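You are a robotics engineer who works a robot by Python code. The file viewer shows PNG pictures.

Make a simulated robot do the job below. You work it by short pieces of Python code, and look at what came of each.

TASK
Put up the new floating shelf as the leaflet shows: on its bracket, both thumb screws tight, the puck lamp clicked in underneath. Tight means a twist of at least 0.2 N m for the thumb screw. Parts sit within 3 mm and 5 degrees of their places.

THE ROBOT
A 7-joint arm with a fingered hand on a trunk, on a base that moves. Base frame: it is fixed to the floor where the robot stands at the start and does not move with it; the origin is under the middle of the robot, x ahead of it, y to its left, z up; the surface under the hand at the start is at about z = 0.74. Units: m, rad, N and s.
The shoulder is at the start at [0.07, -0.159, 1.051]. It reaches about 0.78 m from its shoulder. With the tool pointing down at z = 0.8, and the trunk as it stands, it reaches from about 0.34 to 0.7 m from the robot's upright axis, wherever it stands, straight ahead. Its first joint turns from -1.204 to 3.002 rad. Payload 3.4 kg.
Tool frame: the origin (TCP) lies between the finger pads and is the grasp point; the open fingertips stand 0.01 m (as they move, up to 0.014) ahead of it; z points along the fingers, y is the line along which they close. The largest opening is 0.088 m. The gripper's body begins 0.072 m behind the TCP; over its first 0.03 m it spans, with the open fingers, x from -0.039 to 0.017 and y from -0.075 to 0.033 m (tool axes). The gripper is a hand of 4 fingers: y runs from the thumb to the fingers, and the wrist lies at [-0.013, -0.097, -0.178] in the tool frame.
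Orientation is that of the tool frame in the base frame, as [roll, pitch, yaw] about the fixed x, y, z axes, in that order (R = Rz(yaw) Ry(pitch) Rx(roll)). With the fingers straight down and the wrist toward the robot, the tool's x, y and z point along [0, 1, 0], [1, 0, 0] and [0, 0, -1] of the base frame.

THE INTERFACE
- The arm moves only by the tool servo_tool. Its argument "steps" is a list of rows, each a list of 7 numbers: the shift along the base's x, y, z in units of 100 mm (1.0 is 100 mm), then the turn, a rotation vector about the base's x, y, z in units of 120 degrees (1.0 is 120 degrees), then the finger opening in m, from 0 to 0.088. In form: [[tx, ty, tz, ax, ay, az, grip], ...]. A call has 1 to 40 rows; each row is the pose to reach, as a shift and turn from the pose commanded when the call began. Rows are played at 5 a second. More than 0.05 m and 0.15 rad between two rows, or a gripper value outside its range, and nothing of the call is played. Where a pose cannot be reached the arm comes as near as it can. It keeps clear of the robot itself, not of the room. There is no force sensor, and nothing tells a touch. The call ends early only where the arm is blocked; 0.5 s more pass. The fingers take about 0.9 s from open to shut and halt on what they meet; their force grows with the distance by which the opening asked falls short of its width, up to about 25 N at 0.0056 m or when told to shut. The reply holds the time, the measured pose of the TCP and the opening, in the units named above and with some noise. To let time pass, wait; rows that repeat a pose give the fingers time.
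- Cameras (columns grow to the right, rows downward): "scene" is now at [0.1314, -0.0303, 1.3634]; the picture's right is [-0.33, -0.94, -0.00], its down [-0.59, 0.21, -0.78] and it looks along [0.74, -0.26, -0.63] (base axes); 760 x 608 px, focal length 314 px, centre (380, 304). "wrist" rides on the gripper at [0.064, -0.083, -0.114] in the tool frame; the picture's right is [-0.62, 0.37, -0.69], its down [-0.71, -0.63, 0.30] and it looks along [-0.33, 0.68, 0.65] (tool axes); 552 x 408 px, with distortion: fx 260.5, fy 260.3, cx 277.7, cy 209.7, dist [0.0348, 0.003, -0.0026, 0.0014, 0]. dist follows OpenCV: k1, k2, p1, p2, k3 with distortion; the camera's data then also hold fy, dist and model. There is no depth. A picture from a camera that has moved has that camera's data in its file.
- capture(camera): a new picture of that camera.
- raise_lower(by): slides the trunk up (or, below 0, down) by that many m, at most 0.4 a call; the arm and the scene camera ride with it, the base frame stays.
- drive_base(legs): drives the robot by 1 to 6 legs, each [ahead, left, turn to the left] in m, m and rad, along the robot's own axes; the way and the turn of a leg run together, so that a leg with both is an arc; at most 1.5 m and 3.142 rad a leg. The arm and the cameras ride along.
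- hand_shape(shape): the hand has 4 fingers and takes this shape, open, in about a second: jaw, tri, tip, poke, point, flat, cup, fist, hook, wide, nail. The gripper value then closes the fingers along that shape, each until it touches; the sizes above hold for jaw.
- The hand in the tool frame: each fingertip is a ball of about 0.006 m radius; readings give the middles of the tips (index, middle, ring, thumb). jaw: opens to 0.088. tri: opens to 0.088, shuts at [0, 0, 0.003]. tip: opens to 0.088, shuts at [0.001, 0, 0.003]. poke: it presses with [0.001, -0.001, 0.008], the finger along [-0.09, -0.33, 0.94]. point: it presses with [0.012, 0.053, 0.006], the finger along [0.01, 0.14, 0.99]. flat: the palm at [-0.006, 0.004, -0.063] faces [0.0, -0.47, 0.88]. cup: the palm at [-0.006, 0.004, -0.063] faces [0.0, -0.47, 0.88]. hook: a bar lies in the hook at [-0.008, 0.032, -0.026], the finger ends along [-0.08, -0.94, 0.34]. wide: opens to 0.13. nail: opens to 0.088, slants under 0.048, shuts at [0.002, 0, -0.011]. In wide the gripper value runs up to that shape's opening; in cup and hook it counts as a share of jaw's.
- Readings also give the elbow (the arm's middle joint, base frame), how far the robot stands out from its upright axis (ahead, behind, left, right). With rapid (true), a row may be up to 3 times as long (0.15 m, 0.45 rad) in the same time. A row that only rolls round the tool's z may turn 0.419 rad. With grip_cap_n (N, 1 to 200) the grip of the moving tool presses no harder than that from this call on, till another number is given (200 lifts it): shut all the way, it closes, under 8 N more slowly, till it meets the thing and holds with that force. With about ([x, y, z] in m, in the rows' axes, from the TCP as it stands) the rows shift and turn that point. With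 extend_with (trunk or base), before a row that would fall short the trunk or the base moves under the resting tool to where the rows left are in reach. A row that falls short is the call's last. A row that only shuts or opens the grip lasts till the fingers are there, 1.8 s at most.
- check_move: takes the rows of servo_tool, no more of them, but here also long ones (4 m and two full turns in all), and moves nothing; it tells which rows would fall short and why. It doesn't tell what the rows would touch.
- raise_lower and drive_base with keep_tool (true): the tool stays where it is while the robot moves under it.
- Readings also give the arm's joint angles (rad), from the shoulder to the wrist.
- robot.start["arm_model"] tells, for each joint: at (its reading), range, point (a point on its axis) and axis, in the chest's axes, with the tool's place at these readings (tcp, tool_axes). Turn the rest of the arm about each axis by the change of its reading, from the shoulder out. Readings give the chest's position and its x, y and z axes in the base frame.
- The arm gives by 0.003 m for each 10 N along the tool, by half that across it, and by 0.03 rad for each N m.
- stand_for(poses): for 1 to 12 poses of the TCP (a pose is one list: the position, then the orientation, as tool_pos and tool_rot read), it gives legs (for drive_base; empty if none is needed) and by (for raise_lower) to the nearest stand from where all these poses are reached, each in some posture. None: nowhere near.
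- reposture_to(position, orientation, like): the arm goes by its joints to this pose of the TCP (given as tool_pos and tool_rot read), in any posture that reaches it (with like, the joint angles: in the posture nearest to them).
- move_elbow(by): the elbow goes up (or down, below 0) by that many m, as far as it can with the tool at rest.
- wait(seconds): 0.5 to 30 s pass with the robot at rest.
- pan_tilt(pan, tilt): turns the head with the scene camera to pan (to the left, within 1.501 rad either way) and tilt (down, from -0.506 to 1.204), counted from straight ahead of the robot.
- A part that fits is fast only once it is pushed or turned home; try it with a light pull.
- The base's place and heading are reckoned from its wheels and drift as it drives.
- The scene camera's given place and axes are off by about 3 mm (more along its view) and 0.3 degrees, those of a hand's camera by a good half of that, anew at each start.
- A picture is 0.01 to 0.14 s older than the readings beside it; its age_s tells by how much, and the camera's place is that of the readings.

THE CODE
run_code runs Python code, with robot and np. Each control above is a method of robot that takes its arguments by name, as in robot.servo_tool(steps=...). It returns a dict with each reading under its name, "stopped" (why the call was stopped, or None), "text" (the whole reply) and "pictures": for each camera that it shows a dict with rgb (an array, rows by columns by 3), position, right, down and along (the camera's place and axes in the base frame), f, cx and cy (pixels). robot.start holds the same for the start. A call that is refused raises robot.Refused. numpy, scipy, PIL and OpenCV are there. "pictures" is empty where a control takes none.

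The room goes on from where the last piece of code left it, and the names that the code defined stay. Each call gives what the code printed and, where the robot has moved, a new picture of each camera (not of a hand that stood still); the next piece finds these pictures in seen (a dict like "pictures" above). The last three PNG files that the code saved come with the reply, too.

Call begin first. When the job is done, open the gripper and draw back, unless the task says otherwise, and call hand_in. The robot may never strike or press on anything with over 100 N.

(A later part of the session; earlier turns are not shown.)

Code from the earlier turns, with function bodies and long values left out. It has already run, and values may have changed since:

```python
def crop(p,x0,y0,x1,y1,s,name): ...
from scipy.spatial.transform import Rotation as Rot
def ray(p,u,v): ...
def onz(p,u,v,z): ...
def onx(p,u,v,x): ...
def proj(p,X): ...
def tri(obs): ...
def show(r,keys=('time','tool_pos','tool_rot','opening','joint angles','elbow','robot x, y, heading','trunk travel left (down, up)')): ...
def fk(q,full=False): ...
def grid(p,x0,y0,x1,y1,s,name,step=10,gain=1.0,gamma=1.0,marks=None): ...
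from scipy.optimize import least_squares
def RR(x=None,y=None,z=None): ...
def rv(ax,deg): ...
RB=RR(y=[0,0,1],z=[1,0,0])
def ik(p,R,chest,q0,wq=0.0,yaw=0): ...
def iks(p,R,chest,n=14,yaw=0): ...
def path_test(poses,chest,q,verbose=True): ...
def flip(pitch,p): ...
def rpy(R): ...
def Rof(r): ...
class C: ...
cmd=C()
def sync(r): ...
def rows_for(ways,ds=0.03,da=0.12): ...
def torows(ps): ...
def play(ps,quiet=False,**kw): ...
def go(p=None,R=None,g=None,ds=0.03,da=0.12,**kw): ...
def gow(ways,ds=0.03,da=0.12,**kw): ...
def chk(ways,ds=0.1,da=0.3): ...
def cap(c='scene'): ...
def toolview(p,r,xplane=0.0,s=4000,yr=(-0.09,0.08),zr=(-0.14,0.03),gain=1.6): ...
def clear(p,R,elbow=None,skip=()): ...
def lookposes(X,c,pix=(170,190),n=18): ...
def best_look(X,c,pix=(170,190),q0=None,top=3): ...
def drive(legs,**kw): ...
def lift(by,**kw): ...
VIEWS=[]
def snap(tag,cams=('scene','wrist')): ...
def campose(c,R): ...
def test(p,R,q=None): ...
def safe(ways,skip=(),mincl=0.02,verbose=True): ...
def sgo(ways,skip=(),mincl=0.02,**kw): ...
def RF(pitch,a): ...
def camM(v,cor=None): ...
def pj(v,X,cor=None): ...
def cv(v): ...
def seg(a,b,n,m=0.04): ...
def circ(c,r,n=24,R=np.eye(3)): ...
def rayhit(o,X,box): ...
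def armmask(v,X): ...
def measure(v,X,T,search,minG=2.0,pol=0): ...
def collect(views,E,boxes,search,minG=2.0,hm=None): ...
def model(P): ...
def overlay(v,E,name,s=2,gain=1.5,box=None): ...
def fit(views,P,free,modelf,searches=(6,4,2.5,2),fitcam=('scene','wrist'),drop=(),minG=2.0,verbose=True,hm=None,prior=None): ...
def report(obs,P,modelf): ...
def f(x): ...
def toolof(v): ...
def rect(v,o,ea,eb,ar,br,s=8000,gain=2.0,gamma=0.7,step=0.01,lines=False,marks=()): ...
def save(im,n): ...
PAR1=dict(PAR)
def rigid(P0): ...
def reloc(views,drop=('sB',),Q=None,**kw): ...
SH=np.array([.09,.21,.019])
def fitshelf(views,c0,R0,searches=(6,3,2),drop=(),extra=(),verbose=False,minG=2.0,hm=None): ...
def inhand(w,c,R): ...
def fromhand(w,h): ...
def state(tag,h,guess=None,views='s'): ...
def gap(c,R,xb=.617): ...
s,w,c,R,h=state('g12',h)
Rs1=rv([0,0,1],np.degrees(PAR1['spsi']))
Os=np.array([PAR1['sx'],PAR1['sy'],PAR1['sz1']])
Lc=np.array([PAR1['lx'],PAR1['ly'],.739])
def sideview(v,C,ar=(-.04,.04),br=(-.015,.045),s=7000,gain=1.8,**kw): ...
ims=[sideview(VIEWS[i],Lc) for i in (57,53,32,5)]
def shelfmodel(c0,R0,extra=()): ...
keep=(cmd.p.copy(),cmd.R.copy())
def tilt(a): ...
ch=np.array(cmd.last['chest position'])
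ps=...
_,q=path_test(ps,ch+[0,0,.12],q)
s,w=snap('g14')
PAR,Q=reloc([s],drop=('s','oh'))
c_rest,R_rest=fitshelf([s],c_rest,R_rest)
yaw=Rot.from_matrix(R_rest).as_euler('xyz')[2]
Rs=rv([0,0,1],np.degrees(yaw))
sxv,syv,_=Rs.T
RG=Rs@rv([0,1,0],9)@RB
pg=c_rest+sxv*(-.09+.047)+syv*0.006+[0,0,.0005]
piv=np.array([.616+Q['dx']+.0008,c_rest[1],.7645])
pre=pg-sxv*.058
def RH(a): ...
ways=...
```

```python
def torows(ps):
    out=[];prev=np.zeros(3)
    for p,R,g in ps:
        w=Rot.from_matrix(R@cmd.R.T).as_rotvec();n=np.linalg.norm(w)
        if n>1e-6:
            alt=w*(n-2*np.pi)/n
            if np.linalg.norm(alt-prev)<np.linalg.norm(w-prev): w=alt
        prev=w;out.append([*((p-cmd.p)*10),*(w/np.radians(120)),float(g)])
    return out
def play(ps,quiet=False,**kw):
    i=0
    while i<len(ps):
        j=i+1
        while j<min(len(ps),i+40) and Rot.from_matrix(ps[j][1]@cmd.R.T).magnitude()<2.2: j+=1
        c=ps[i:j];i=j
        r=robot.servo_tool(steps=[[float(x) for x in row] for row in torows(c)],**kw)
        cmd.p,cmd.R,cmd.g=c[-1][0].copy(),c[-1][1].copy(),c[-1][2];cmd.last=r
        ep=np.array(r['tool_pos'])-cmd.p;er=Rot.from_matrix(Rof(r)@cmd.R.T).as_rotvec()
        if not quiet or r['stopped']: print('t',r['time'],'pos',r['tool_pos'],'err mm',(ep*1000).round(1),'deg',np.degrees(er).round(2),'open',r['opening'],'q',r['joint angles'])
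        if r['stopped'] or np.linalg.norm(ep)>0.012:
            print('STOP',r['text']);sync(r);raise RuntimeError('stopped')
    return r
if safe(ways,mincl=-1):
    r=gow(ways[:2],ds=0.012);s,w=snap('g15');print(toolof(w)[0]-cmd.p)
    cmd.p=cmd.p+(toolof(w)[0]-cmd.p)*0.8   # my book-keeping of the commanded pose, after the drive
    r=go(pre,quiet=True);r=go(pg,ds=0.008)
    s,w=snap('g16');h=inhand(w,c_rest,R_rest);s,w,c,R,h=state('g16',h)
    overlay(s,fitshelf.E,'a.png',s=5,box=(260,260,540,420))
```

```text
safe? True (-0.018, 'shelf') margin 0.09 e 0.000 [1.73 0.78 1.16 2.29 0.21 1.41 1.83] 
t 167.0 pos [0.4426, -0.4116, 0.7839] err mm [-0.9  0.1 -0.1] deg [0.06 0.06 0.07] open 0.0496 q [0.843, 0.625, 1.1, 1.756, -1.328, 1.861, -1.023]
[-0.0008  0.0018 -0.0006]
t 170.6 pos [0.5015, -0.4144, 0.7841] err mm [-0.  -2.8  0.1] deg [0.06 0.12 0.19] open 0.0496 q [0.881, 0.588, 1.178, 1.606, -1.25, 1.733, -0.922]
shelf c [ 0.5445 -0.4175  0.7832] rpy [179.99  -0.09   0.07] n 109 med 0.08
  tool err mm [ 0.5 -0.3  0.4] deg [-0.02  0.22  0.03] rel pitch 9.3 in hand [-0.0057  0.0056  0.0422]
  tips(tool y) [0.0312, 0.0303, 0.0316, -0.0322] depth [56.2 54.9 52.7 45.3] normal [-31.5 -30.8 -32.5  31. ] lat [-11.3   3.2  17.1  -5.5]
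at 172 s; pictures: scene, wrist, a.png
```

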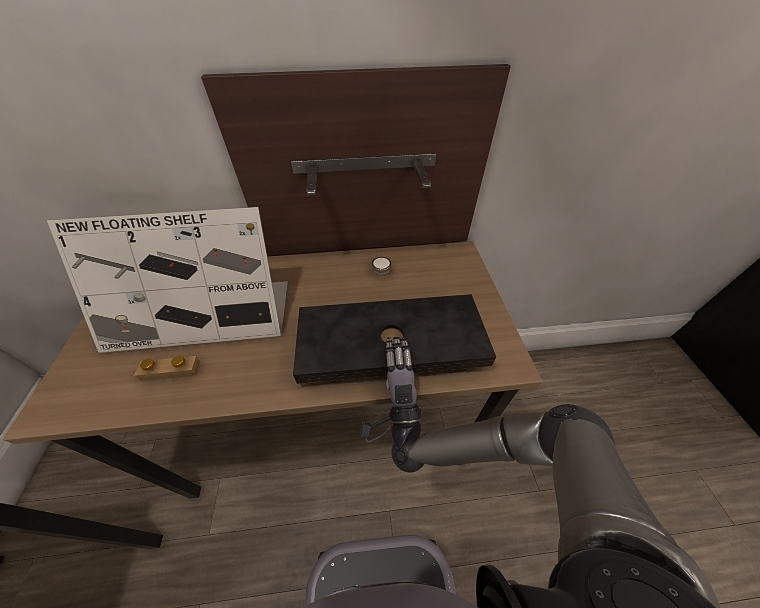

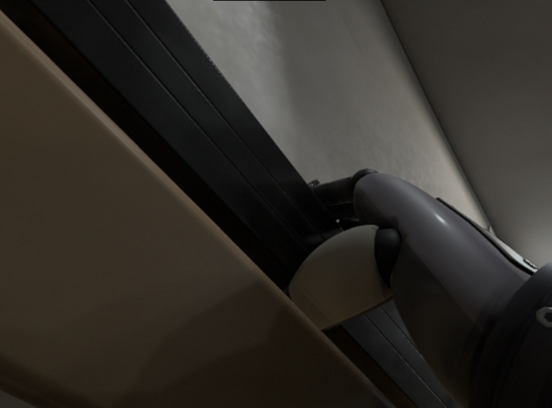

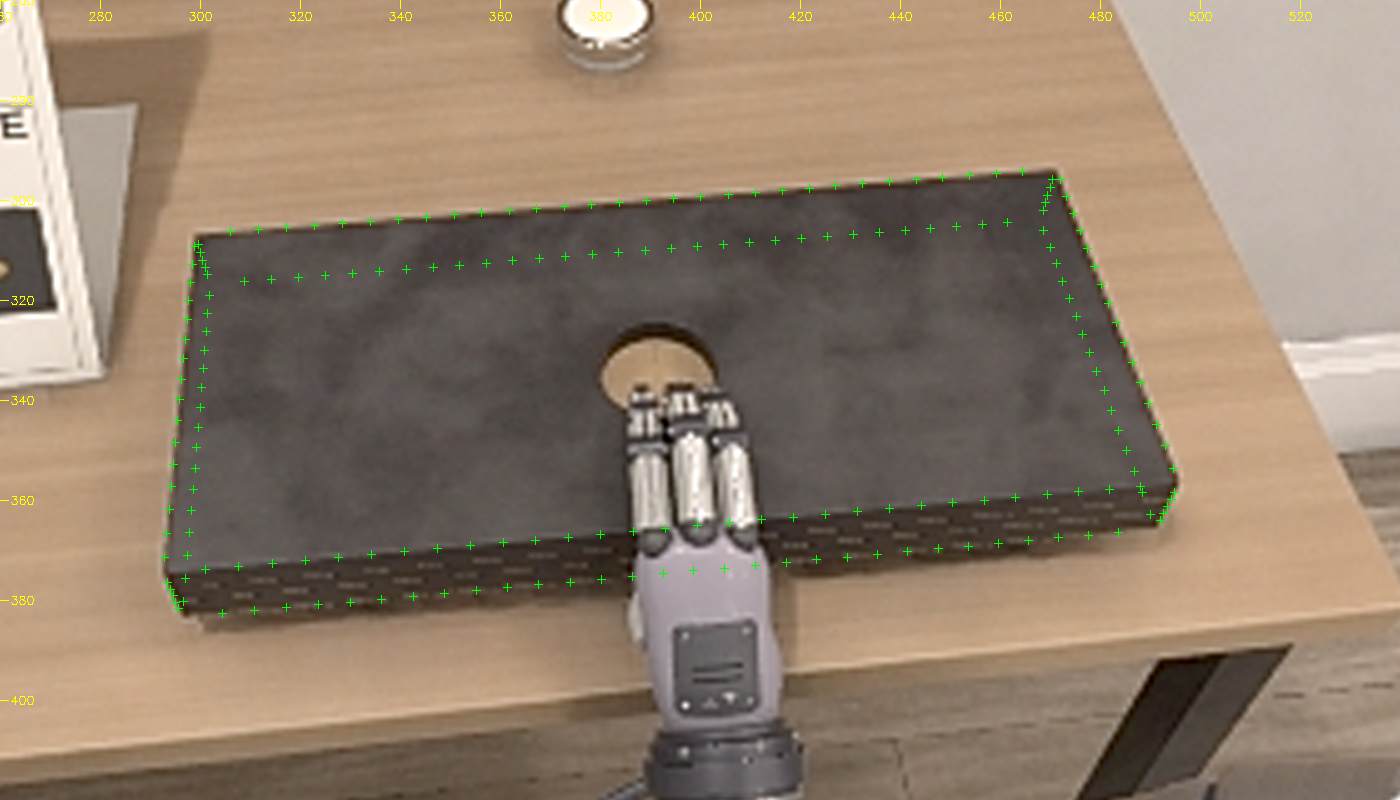

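```python
r=go(g=0.04,quiet=True);r=go(g=0.0,quiet=True);r=go(g=0.0);s,w,c,R,h=state('h0',h)
a0=0
for a in (10,25):
    r=gow([(tilt(b)[0],rv(syv,min(b/5,1))@tilt(b)[1],None) for b in np.arange(a0+2.5,a+.1,2.5)]);a0=a
    s,w,c,R,h=state('h%d'%a,h);print('gap',gap(c,R))
overlay(s,fitshelf.E,'a.png',s=5,box=(260,260,540,420))
```

```text
t 174.9 pos [0.5015, -0.4145, 0.7845] err mm [-0.  -2.9  0.5] deg [-0.11 -0.34  0.07] open 0.0297 q [0.88, 0.586, 1.178, 1.599, -1.257, 1.737, -0.922]
shelf c [ 0.5445 -0.4175  0.7831] rpy [-179.97   -0.1     0.1 ] n 107 med 0.09
  tool err mm [ 0.4 -1.9  1.2] deg [-0.2  -0.18  0.07] rel pitch 8.9 in hand [-0.0041  0.0045  0.0424]
  tips(tool y) [0.0209, 0.0225, 0.0223, -0.0245] depth [53.  53.9 51.3 46.1] normal [-22.4 -23.9 -24.2  22.4] lat [-8.4  4.8 19.  -3.6]
t 176.7 pos [0.506, -0.4129, 0.8039] err mm [-0.7 -1.3  0.2] deg [-0.23 -1.14 -0.21] open 0.0296 q [0.944, 0.693, 1.223, 1.826, -1.1, 1.604, -1.042]
shelf c [ 0.5489 -0.4175  0.7946] rpy [179.89   9.5    0.1 ] n 121 med 0.09
  tool err mm [ 0.9 -2.  -0.4] deg [-0.25 -0.96 -0.1 ] rel pitch 9.5 in hand [-0.0039  0.0052  0.042 ]
  tips(tool y) [0.0209, 0.0225, 0.0205, -0.0245] depth [53.6 54.4 51.3 46.2] normal [-22.  -23.6 -22.1  22.7] lat [-8.4  4.9 18.9 -3.6]
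gap -0.0008858765320008954
t 179.1 pos [0.5223, -0.4129, 0.83] err mm [ 1.7 -1.4 -0.9] deg [-0.05 -0.73  0.25] open 0.0294 q [1.082, 0.798, 1.3, 2.053, -0.728, 1.435, -1.211]
shelf c [ 0.5612 -0.4175  0.8099] rpy [179.68  24.79   0.1 ] n 119 med 0.07
  tool err mm [ 2.  -1.9 -0.5] deg [-0.1  -0.65  0.21] rel pitch 9.6 in hand [-0.0042  0.0049  0.0434]
  tips(tool y) [0.0209, 0.0225, 0.0205, -0.0245] depth [52.2 53.1 50.  44.8] normal [-22.6 -24.1 -22.5  22.2] lat [-8.4  4.9 18.9 -3.8]
gap -0.0016041554548269499
at 180 s; pictures: scene, wrist, a.png
```

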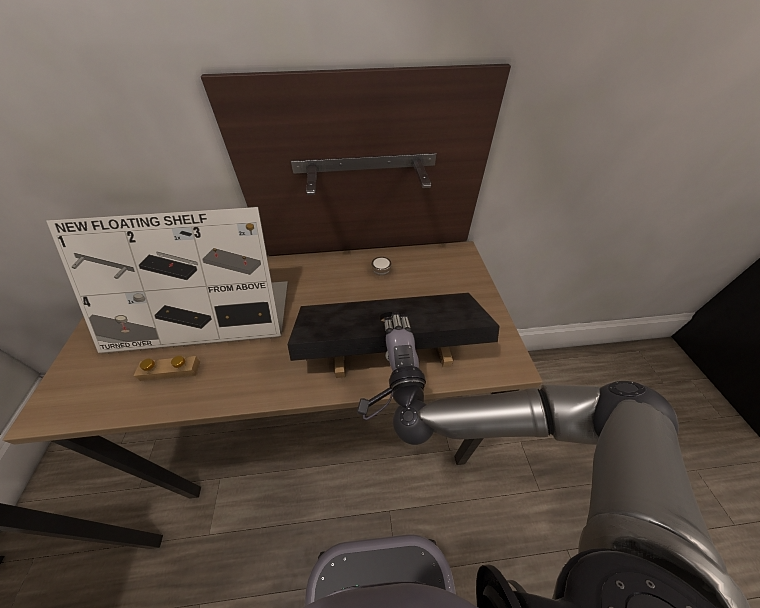

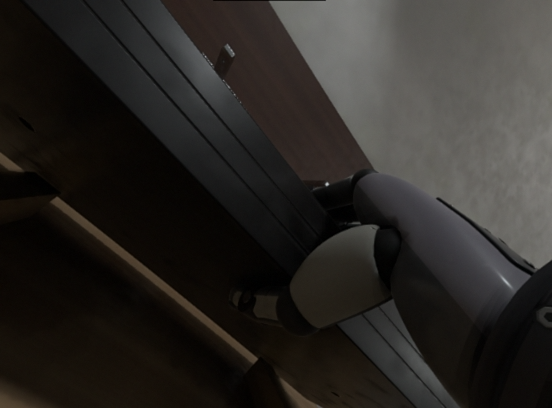

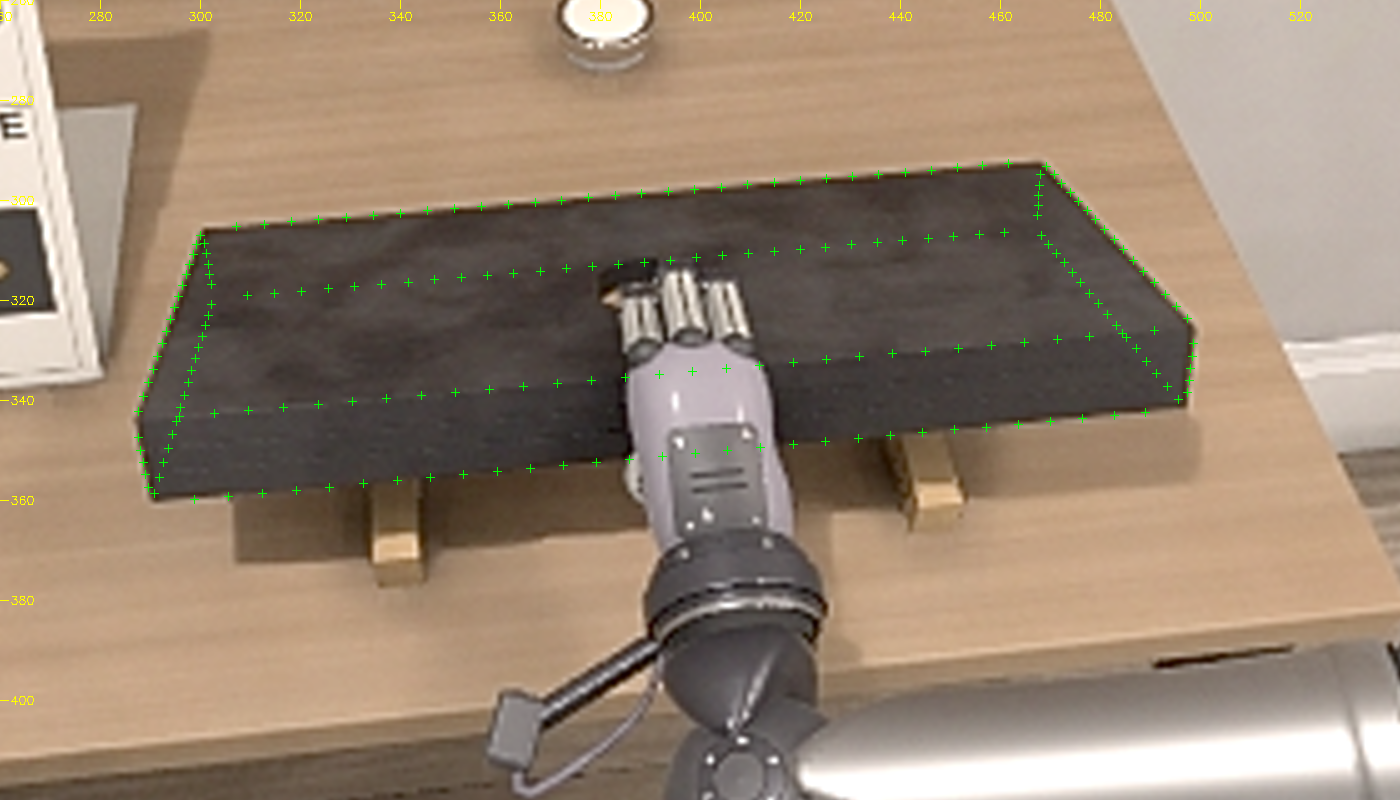

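```python
for a in (45,60,75):
    r=gow([(tilt(b)[0],rv(syv,0.5)@tilt(b)[1],None) for b in np.arange(a0+2.5,a+.1,2.5)]);a0=a
    s,w,c,R,h=state('h%d'%a,h,views='sw')
    if abs(h[0][2]-.043)>.006: break
overlay(s,fitshelf.E,'a.png',s=5,box=(260,220,540,400))
overlay(w,fitshelf.E,'b.png',s=2,gain=2)
```

```text
t 181.7 pos [0.5505, -0.4136, 0.8557] err mm [ 1.4 -2.1 -4.1] deg [ 0.12 -0.57  0.24] open 0.0291 q [1.264, 0.834, 1.454, 2.103, -0.106, 1.264, -1.463]
shelf c [ 0.58   -0.4167  0.8265] rpy [178.36  44.89  -1.34] n 124 med 0.14
  tool err mm [ 2.7 -1.9 -1.3] deg [ 0.08 -0.58  0.33] rel pitch 9.0 in hand [-0.0036  0.004   0.0424]
  tips(tool y) [0.0209, 0.0225, 0.0205, -0.0245] depth [52.9 54.1 51.3 46. ] normal [-23.  -24.4 -22.8  21.9] lat [-6.8  6.5 20.5 -2.3]
t 183.9 pos [0.5774, -0.4122, 0.8705] err mm [ 1.4 -0.8 -3.5] deg [ 0.12 -0.22  0.36] open 0.0289 q [1.405, 0.78, 1.539, 1.951, 0.405, 1.183, -1.71]
shelf c [ 0.5972 -0.4167  0.8343] rpy [179.28  59.74  -0.05] n 91 med 0.24
  tool err mm [ 3.6 -2.7 -3.1] deg [ 0.03 -0.16  0.41] rel pitch 9.6 in hand [-0.0027  0.0035  0.0404]
  tips(tool y) [0.0208, 0.0217, 0.0214, -0.0245] depth [56.8 55.9 52.6 47.9] normal [-23.2 -24.2 -24.4  21.3] lat [-6.7  8.1 19.1 -2.2]
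t 186.2 pos [0.6064, -0.4131, 0.8742] err mm [ 0.6 -1.7 -6.7] deg [ 0.11 -0.03  0.53] open 0.0284 q [1.506, 0.656, 1.573, 1.655, 0.853, 1.161, -2.004]
shelf c [ 0.6165 -0.4174  0.8323] rpy [178.88  75.54  -0.45] n 97 med 0.13
  tool err mm [ 1.6 -1.8 -5.2] deg [0.   0.01 0.49] rel pitch 9.0 in hand [-0.0043  0.0049  0.044 ]
  tips(tool y) [0.0208, 0.0215, 0.022, -0.0245] depth [52.8 52.1 48.2 44.4] normal [-22.  -22.8 -23.9  22.5] lat [-8.3  5.4 18.  -3.7]
at 187 s; pictures: scene, wrist, a.png, b.png
```

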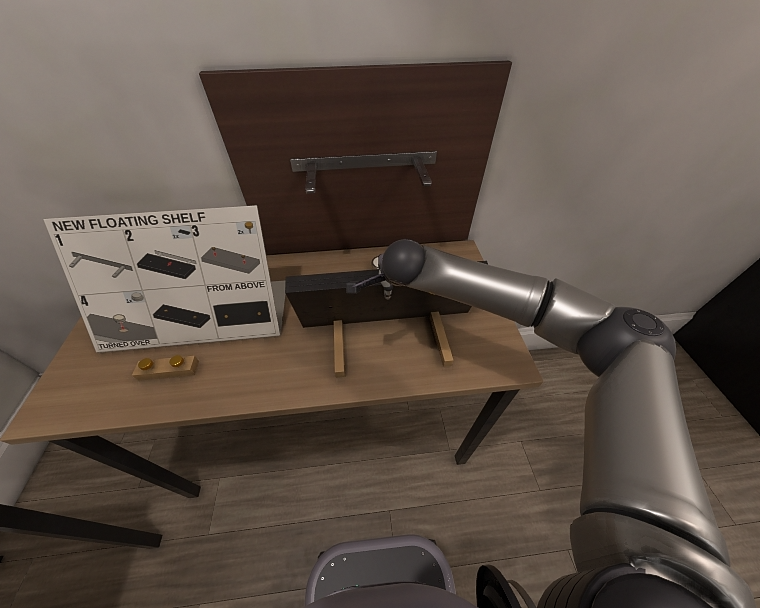

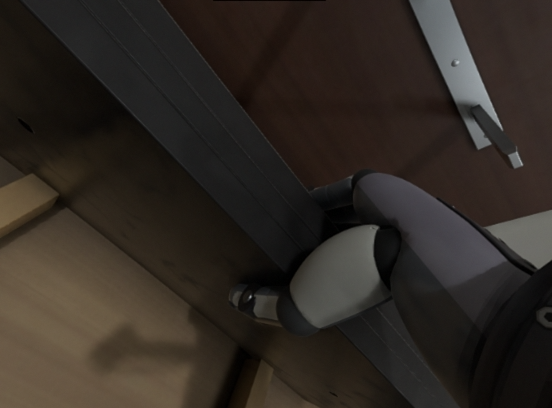

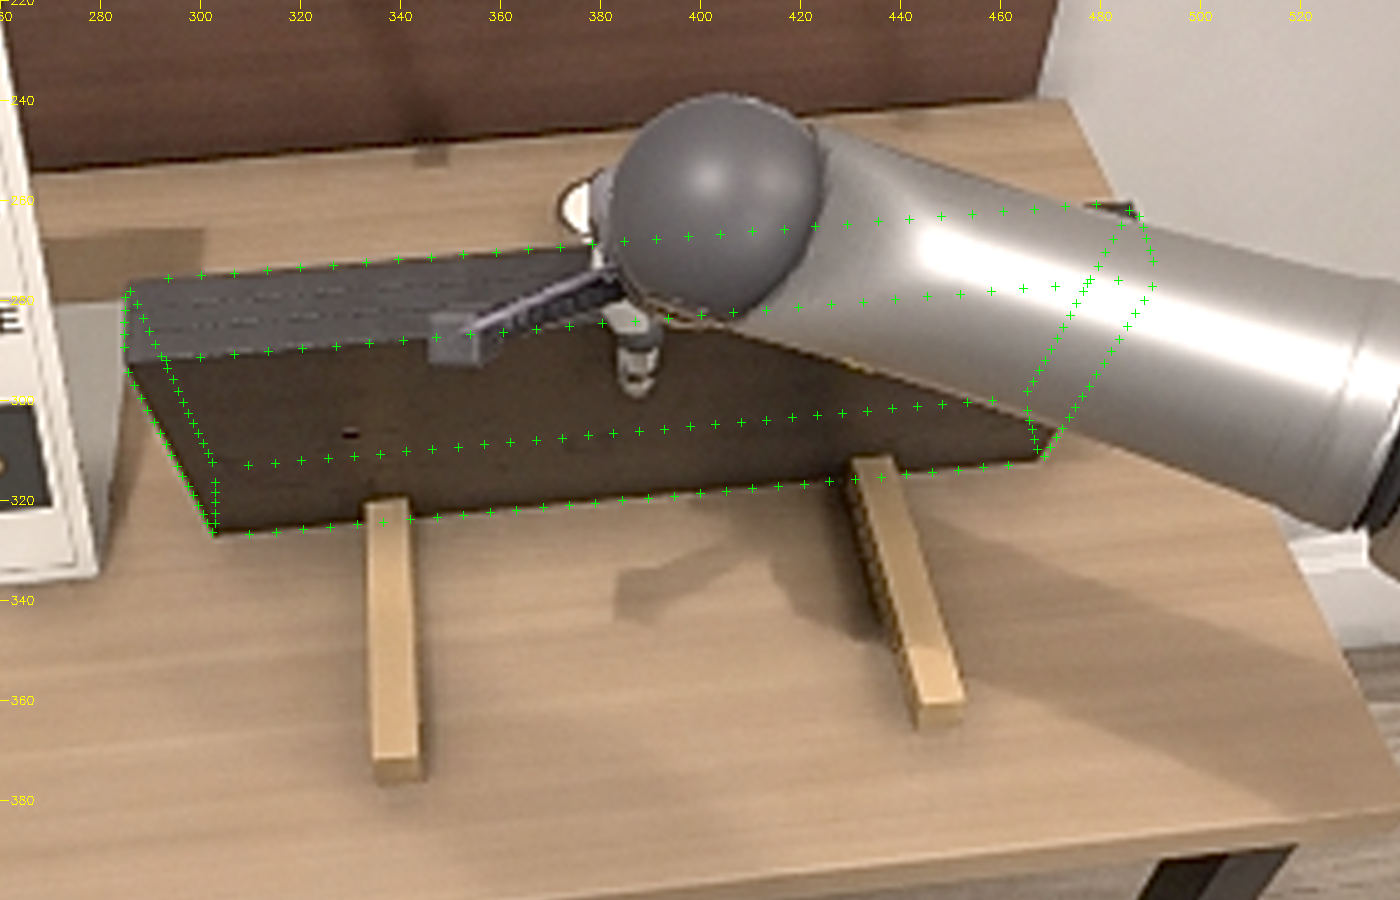

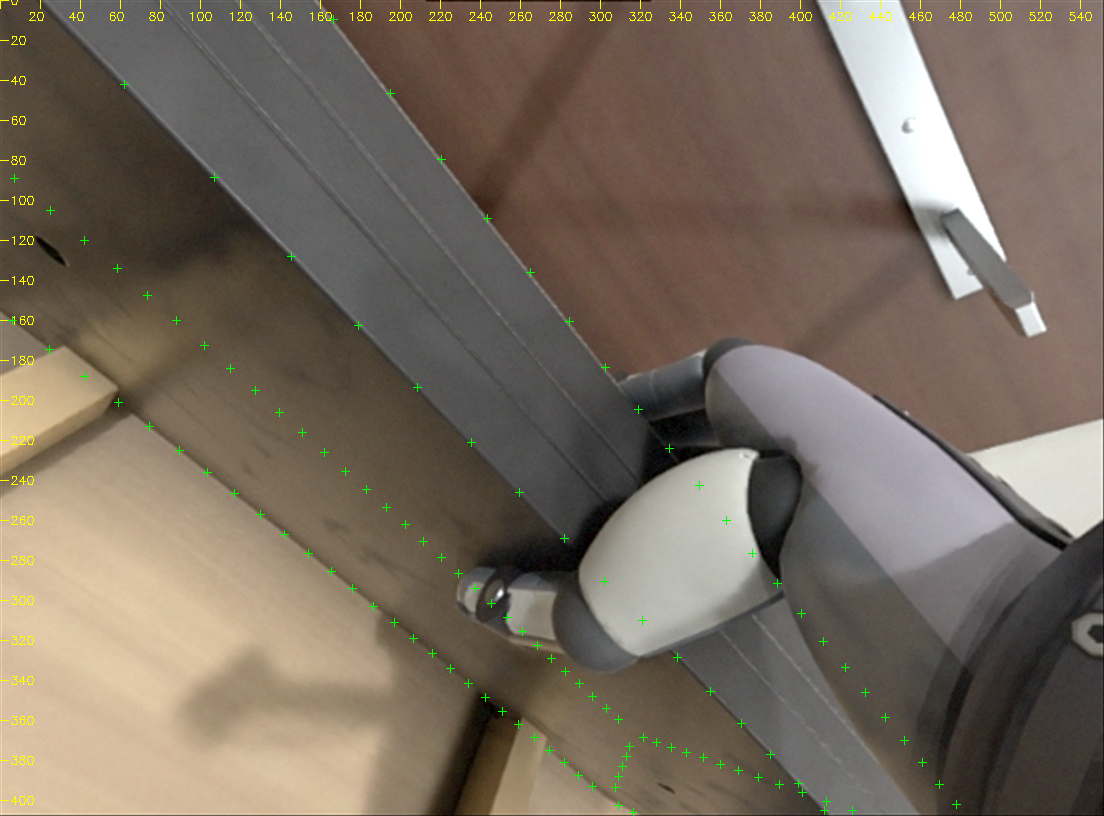

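```python
def wfit(w,h,quiet=False):
    """in-hand pose from the wrist picture alone (sideways shift held fixed)"""
    c,R=fromhand(w,h);m0=shelfmodel(c,R)
    def m(Q):
        d=R@np.array([Q['u'],0,Q['w']]);E,B=m0(dict(x=d[0],y=d[1],z=d[2],a=Q['a'],b=Q['b'],c=Q['c']));cc,RR_=m0.c,m0.R
        for k,a,b in (('sT0',.019,.019),('sB0',-.019,-.019)): E[k]=seg([-.09,.2,a],[-.09,-.2,b],120)@RR_.T+cc
        return E,B
    Q,obs=fit([w],dict(u=0,w=0,a=0,b=0,c=0),list('uwabc'),m,fitcam=(),searches=(7,3,2),verbose=False,minG=1.2);E,_=m(Q)
    hh=inhand(w,m0.c,m0.R);res=np.concatenate([((pj(v,E[k][i])-mm)*n).sum(1) for v,k,i,mm,n in obs])
    tips=(np.array(w['r']['fingertips'])-hh[0])@hh[1];wfit.E=E
    if not quiet: print('  wrist fit t',w['r']['time'],'in hand',hh[0].round(4),'pitch %.1f yaw %.1f roll %.1f'%tuple(np.degrees([np.arctan2(hh[1][1,0],hh[1][2,0]),np.arcsin(hh[1][0,0]),np.arcsin(hh[1][0,2])])),'depth',((tips[:,0]+.09)*1000).round(1),'tips y',[t[1] for t in w['r']['fingertips']],'n',len(res),'med %.2f'%np.median(abs(res)))
    return hh
for v in VIEWS:
    if v['cam']=='wrist' and v['tag'] in('h25','h45','h60','h75'): hw=wfit(v,h)
p75,R75=cmd.p.copy(),cmd.R.copy()
r=go(p75+[-.002,0,.014],ds=0.003);w=snap('i0',('wrist',));hw=wfit(w,hw);print(toolof(w)[0]-cmd.p)
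robot.wait(seconds=2);w=snap('i1',('wrist',));hw=wfit(w,hw);print(toolof(w)[0]-cmd.p)
```

```text
wrist fit t 179.6 in hand [-0.0043  0.0065  0.0442] pitch 9.3 yaw -0.5 roll -0.1 depth [50.9 51.9 49.  43.8] tips y [0.0209, 0.0225, 0.0205, -0.0245] n 96 med 0.13
  wrist fit t 182.2 in hand [-0.0043  0.0067  0.0446] pitch 9.3 yaw -1.6 roll 0.2 depth [50.5 51.7 49.  43.4] tips y [0.0209, 0.0225, 0.0205, -0.0245] n 92 med 0.13
  wrist fit t 184.4 in hand [-0.0043  0.0069  0.0442] pitch 9.8 yaw -0.4 roll -0.2 depth [52.5 51.6 48.4 43.5] tips y [0.0208, 0.0217, 0.0214, -0.0245] n 95 med 0.10
  wrist fit t 186.7 in hand [-0.0043  0.0048  0.044 ] pitch 8.9 yaw -0.3 roll -0.1 depth [52.9 52.1 48.2 44.5] tips y [0.0208, 0.0215, 0.022, -0.0245] n 97 med 0.06
t 188.2 pos [0.6054, -0.4122, 0.8918] err mm [ 1.6 -0.8 -3.1] deg [ 0.11 -0.03  0.53] open 0.0281 q [1.538, 0.661, 1.581, 1.667, 0.887, 1.185, -2.014]
  wrist fit t 188.7 in hand [-0.0043  0.0022  0.0446] pitch 7.2 yaw 1.0 roll -0.2 depth [52.1 50.9 46.7 45. ] tips y [0.0208, 0.0216, 0.0213, -0.0245] n 95 med 0.11
[ 0.0023 -0.0007 -0.0016]
  wrist fit t 191.2 in hand [-0.0043  0.0021  0.0447] pitch 7.1 yaw 1.0 roll -0.1 depth [52.  50.8 46.3 44.2] tips y [0.0208, 0.0216, 0.0217, -0.0235] n 96 med 0.12
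[ 0.0024 -0.0007 -0.0013]
at 191 s; pictures: scene, wrist
```

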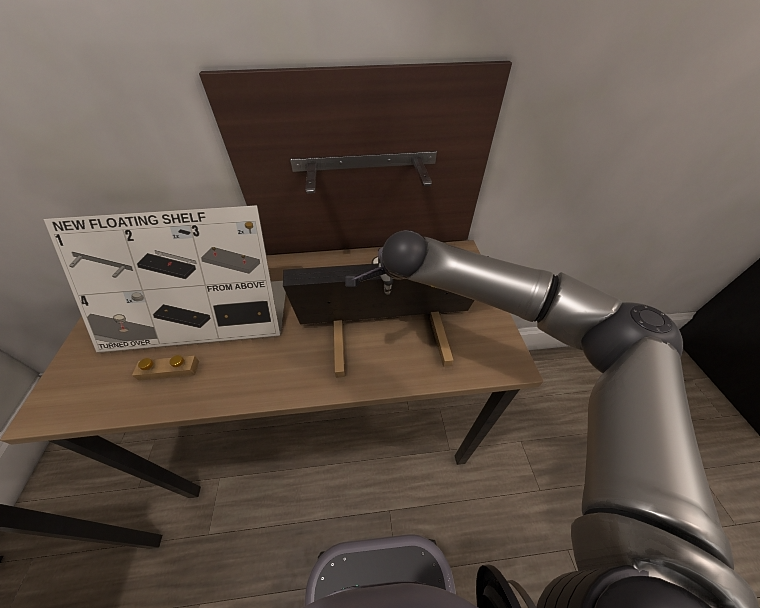

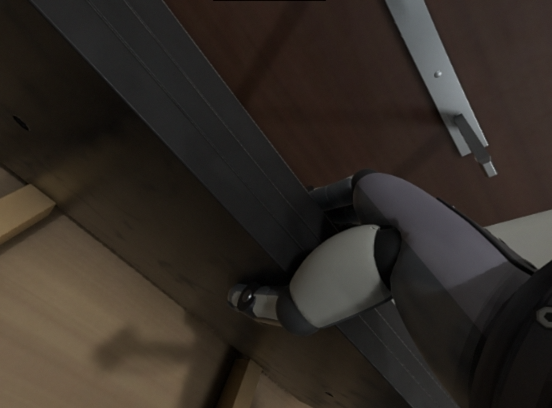

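```python
def RH(a): return rv([0,0,1],a)@rv([0,1,0],97)@RB
r=gow([(cmd.p+[0.005,0,.02],rv([0,1,0],3)@cmd.R,None),([.60,-.42,.94],RH(0),None),([.55,-.44,.95],RH(0),None)],ds=0.008,da=0.03)
w=snap('i2',('wrist',));hw=wfit(w,hw)
ways=[([.54,-.45,.955],RH(-45),None),([.53,-.46,.96],RH(-90),None)]
r=sgo(ways,skip=('shelf',),ds=0.01,da=0.06);s,w=snap('i3');hw=wfit(w,hw)
```

```text
t 195.7 pos [0.5488, -0.4411, 0.9507] err mm [-1.2 -1.1  0.7] deg [0.23 0.08 0.07] open 0.0257 q [1.637, 0.756, 1.693, 1.744, 1.213, 1.433, -2.154]
  wrist fit t 196.2 in hand [-0.004   0.0127  0.0582] pitch 5.4 yaw 4.1 roll 1.4 depth [37.2 36.6 31.8 31.9] tips y [0.02, 0.0197, 0.0199, -0.0243] n 100 med 0.12
safe? True (0.171, 'rodR') margin 0.43 e 0.000 [ 2.26  0.26  0.77  1.44  1.98  1.58 -0.76] 
t 202.3 pos [0.5297, -0.4613, 0.9601] err mm [-0.3 -1.3  0.1] deg [-0.03 -0.06 -0.  ] open 0.0257 q [2.028, 0.419, 1.154, 1.447, 1.684, 1.833, -0.689]
  wrist fit t 202.8 in hand [-0.004   0.0136  0.0595] pitch 5.4 yaw 3.9 roll 2.7 depth [35.8 35.2 28.8 30.6] tips y [0.02, 0.0197, 0.0195, -0.0244] n 96 med 0.07
at 203 s; pictures: scene, wrist
```

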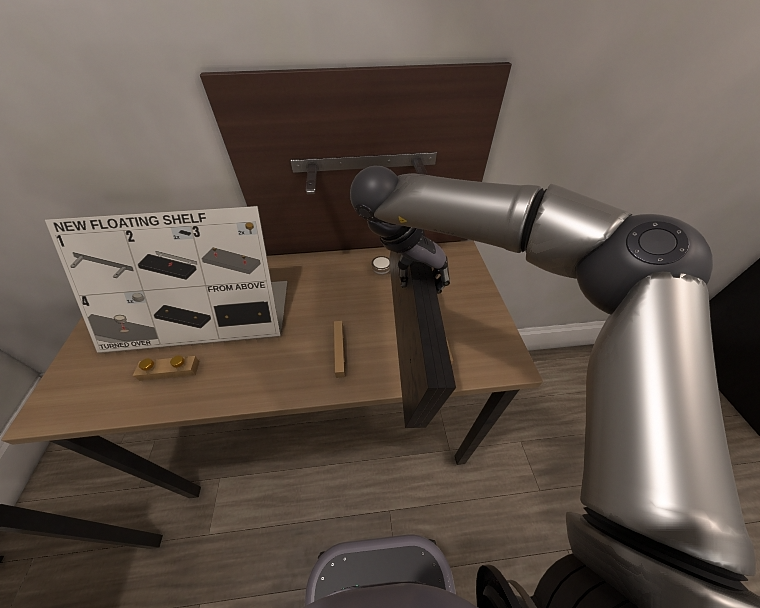

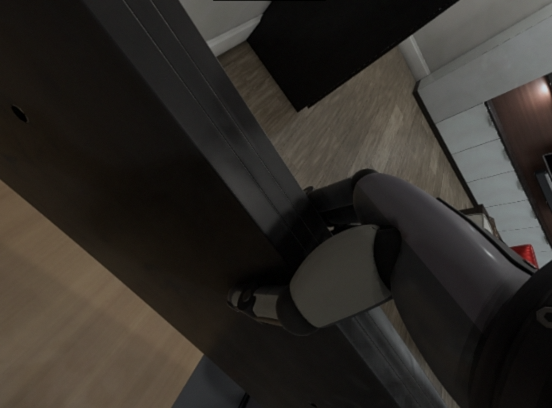

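```python
ways=[([.525,-.44,.955],RH(-135),None)]
r=sgo(ways,skip=('shelf',),ds=0.004,da=0.04);w=snap('i4',('wrist',));hw=wfit(w,hw)
ways=[([.52,-.422,.95],RH(-180),None)]
r=sgo(ways,skip=('shelf',),ds=0.004,da=0.04);s,w=snap('i5');hw=wfit(w,hw)
c,R=fromhand(w,hw);print(c,R.round(3));c,R=fitshelf([s],c,R);print(R.round(3),inhand(w,c,R)[0])
overlay(s,fitshelf.E,'a.png',s=4,box=(240,220,580,440))
```

```text
safe? True (0.158, 'rodR') margin 0.18 e 0.000 [ 2.1   0.15  0.81  1.1   2.28  1.83 -0.17] 
t 207.5 pos [0.5247, -0.4411, 0.9562] err mm [-0.3 -1.1  1.2] deg [-0.02  0.02  0.14] open 0.0248 q [2.073, 0.183, 0.883, 1.1, 2.218, 1.869, -0.14]
  wrist fit t 208.0 in hand [-0.0039  0.014   0.06  ] pitch 5.7 yaw 4.6 roll 2.9 depth [35.5 34.7 28.2 30.1] tips y [0.02, 0.0197, 0.0195, -0.0244] n 100 med 0.12
safe? True (0.155, 'rodR') margin 0.10 e 0.000 [1.92 0.25 1.07 0.95 2.38 1.9  0.62] 
t 212.6 pos [0.52, -0.4232, 0.9496] err mm [ 0.  -1.2 -0.4] deg [-0.06  0.15  0.05] open 0.0246 q [2.004, 0.19, 0.881, 0.946, 2.536, 1.847, 0.546]
  wrist fit t 213.1 in hand [-0.004   0.0154  0.0606] pitch 6.0 yaw 4.4 roll 2.1 depth [35.2 33.6 29.  29.1] tips y [0.021, 0.0207, 0.0205, -0.0231] n 96 med 0.11
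[ 0.5119 -0.4177  0.8881] [[ 0.018  0.037  0.999]
 [-0.08   0.996 -0.035]
 [-0.997 -0.079  0.02 ]]
shelf c [ 0.5604 -0.3926  0.834 ] rpy [-130.59   78.5  -137.99] n 78 med 0.16
[[-0.148  0.118  0.982]
 [-0.133  0.981 -0.138]
 [-0.98  -0.151 -0.13 ]] [-0.0292 -0.0262  0.1201]
at 213 s; pictures: scene, wrist, a.png
```

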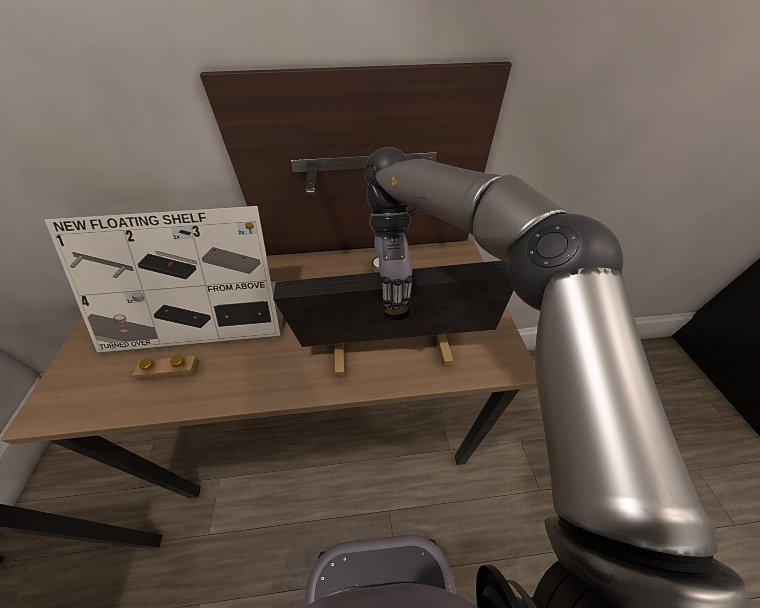

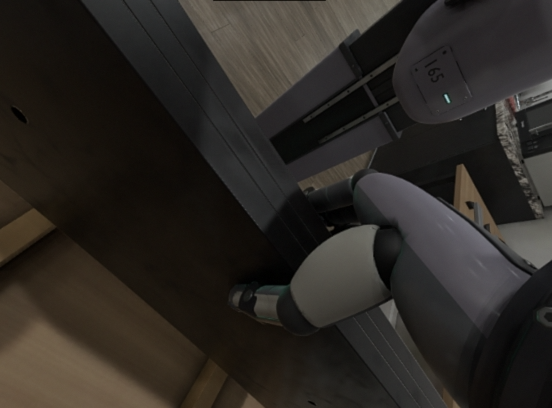

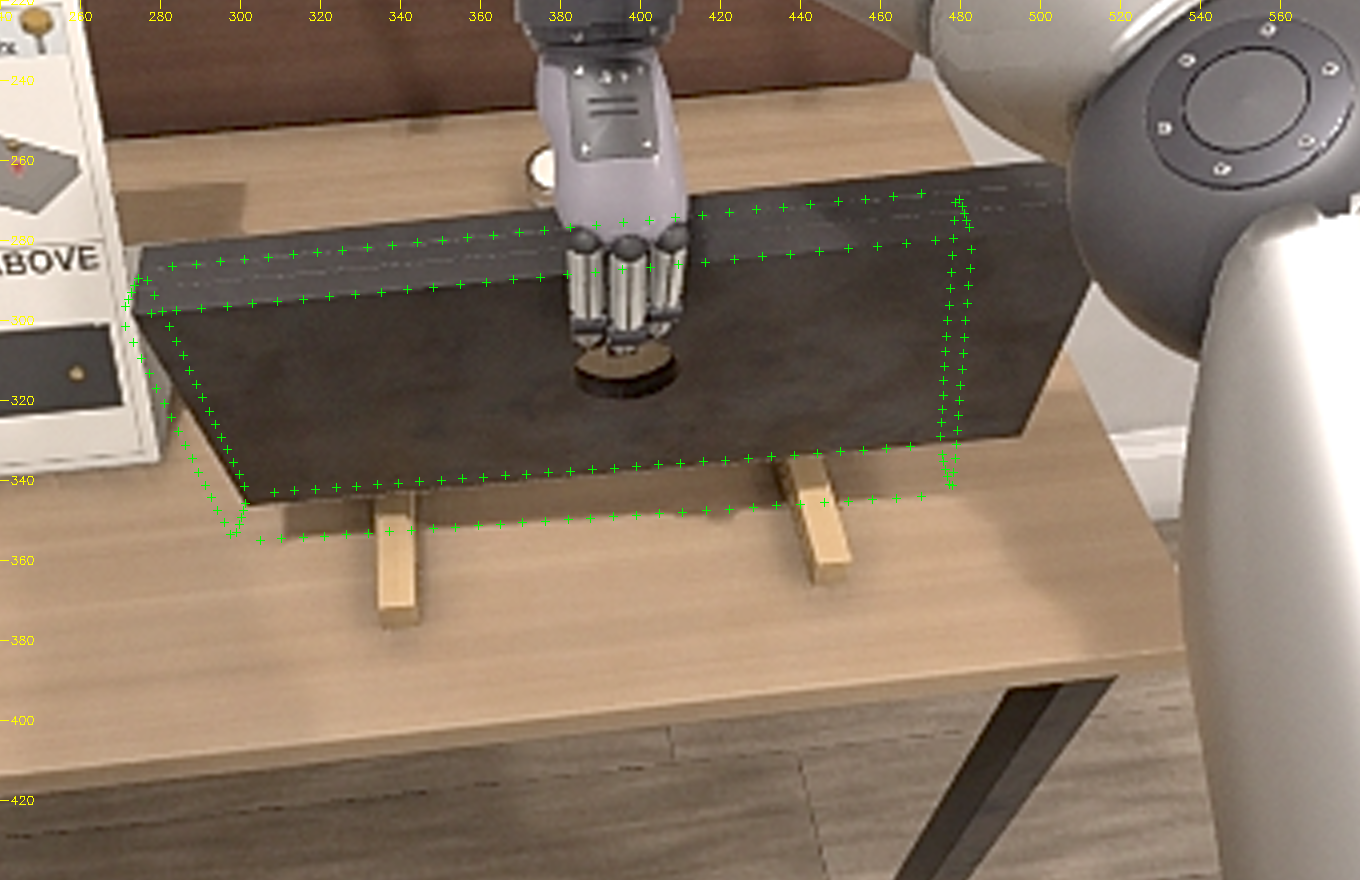

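```python
def ptsfit(obs,c,R):
    def f(x):
        Rr=Rot.from_rotvec(x[3:]).as_matrix()@R
        return np.concatenate([pj(v,c+x[:3]+Rr@np.array(X))[0]-uv for v,X,uv in obs])
    s_=least_squares(f,np.zeros(6),x_scale=1e-3);print('pts res',s_.fun.round(1));return c+s_.x[:3],Rot.from_rotvec(s_.x[3:]).as_matrix()@R
c,R=fromhand(w,hw)
c,R=ptsfit([(s,[.09,.21,-.019],(301.7,346)),(s,[.09,-.21,-.019],(495,328.7)),(s,[-.09,.21,-.019],(273,297.5)),(s,[-.09,.21,.019],(275.5,282)),(w,[-.01,-.13,.019],(18,114)),(w,[-.01,.13,.019],(312,403))],c,R)
c,R=fitshelf([s,w],c,R,searches=(3,2));hw=inhand(w,c,R);print(R.round(3),hw[0]);hw=wfit(w,hw)
overlay(s,fitshelf.E,'a.png',s=4,box=(240,220,580,440))
```

```text
pts res [-0.7 -0.1 -0.4  0.4 -1.1  0.9 -0.7 -1.  -0.2 -0.3 -0.5 -0.2]
shelf c [ 0.527  -0.4226  0.8978] rpy [-34.41  82.52 -36.55] n 133 med 0.15
[[ 0.105  0.041  0.994]
 [-0.078  0.996 -0.033]
 [-0.991 -0.074  0.107]] [ 0.001  -0.0008  0.0528]
  wrist fit t 213.1 in hand [ 0.0011 -0.0004  0.0533] pitch 0.9 yaw 4.2 roll 2.1 depth [41.5 39.9 35.3 39.3] tips y [0.021, 0.0207, 0.0205, -0.0231] n 106 med 0.11
at 213 s; pictures: a.png
```

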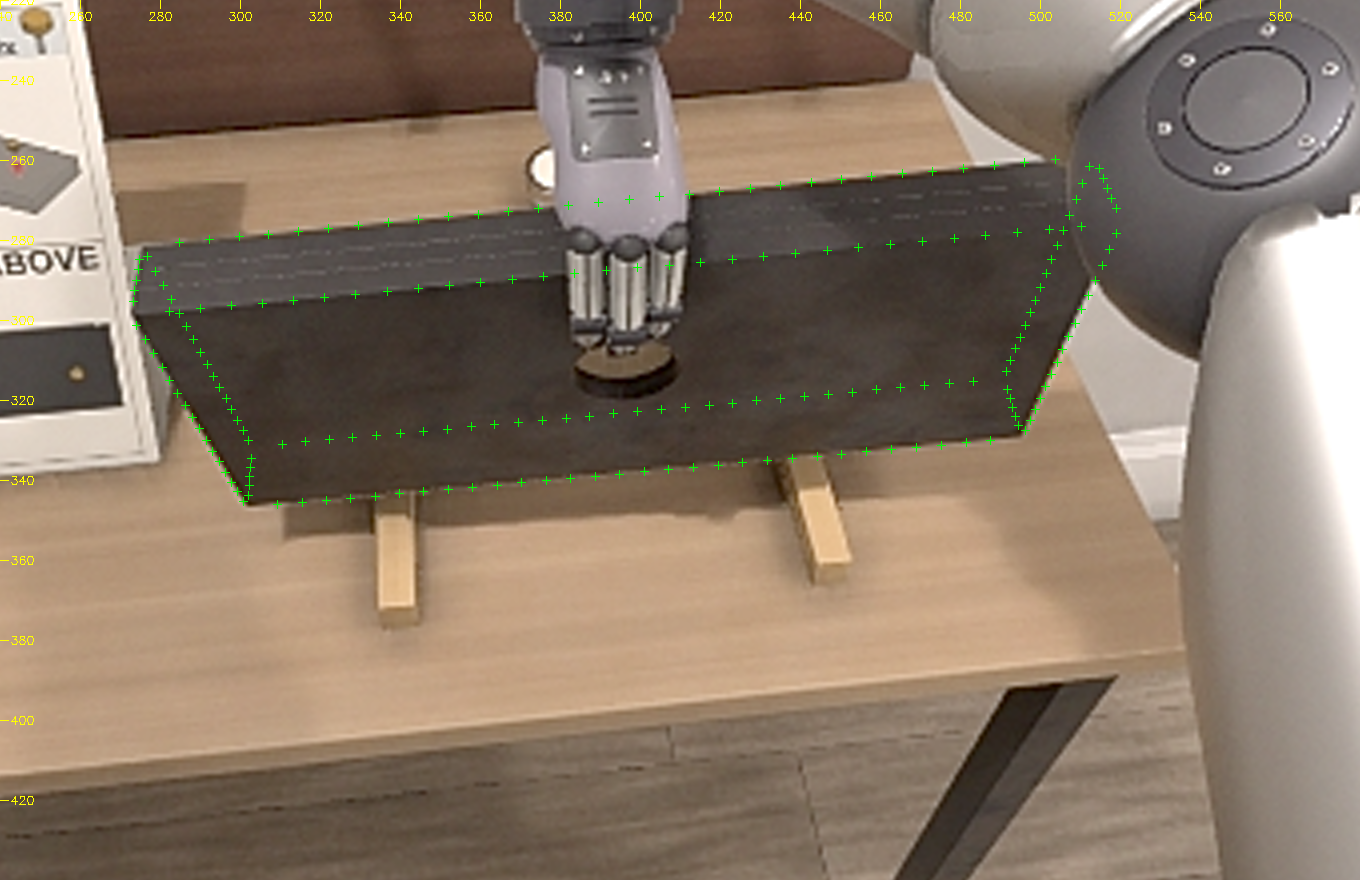

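```python
def toolfor(h,c,R):
    Rt=R@h[1].T;return np.array(c)-Rt@h[0],Rt
Rpl=rv([0,0,1],np.degrees(PAR['psi']))
Rstand=Rpl@RR(x=[0,0,-1],y=[0,1,0])
p,Rt=toolfor(hw,[.525,-.42,.7645+.09+.02],Rstand)
r=sgo([(p,Rt,None)],skip=('shelf',),ds=0.003,da=0.015);s,w=snap('j0');c,R=fitshelf([s,w],*fromhand(w,hw),searches=(4,2));hw=inhand(w,c,R);hw=wfit(w,hw)
p,Rt=toolfor(hw,[.525,-.42,.7645+.09-.002],Rstand)
r=go(p,Rt,ds=0.002,da=0.01);s,w=snap('j1');c,R=fitshelf([s,w],*fromhand(w,hw),searches=(4,2));hw=inhand(w,c,R);hw=wfit(w,hw);print(R.round(3),toolof(w)[0]-cmd.p)
overlay(s,fitshelf.E,'a.png',s=4,box=(240,220,580,440))
```

```text
safe? True (0.144, 'rodR') margin 0.01 e 0.001 [1.81 0.18 1.08 0.75 2.4  2.   0.46] 
t 215.7 pos [0.5243, -0.4242, 0.9287] err mm [ 0.4 -1.3  1. ] deg [-0.29 -0.14 -0.01] open 0.0246 q [1.878, 0.136, 0.895, 0.75, 2.548, 1.958, 0.407]
shelf c [ 0.5259 -0.422   0.8746] rpy [-76.85  86.56 -76.15] n 118 med 0.10
  wrist fit t 216.2 in hand [ 0.0024 -0.0012  0.0534] pitch 0.2 yaw 7.3 roll 2.2 depth [41.3 39.2 33.9 39.5] tips y [0.0207, 0.0207, 0.0205, -0.0231] n 115 med 0.13
t 218.8 pos [0.524, -0.4244, 0.9072] err mm [0.1 0.  1.5] deg [-0.11 -0.04  0.09] open 0.0246 q [1.833, 0.157, 0.904, 0.747, 2.553, 1.932, 0.361]
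shelf c [ 0.5254 -0.42    0.8547] rpy [ 7.88 89.68  8.74] n 111 med 0.11
  wrist fit t 219.3 in hand [ 0.0026 -0.0016  0.0529] pitch 0.1 yaw 7.0 roll 2.5 depth [41.9 38.8 34.4 40. ] tips y [0.0198, 0.0201, 0.0205, -0.0231] n 108 med 0.13
[[ 0.006 -0.015  1.   ]
 [ 0.001  1.     0.015]
 [-1.     0.001  0.006]] [0.0002 0.0002 0.0024]
at 219 s; pictures: scene, wrist, a.png
```

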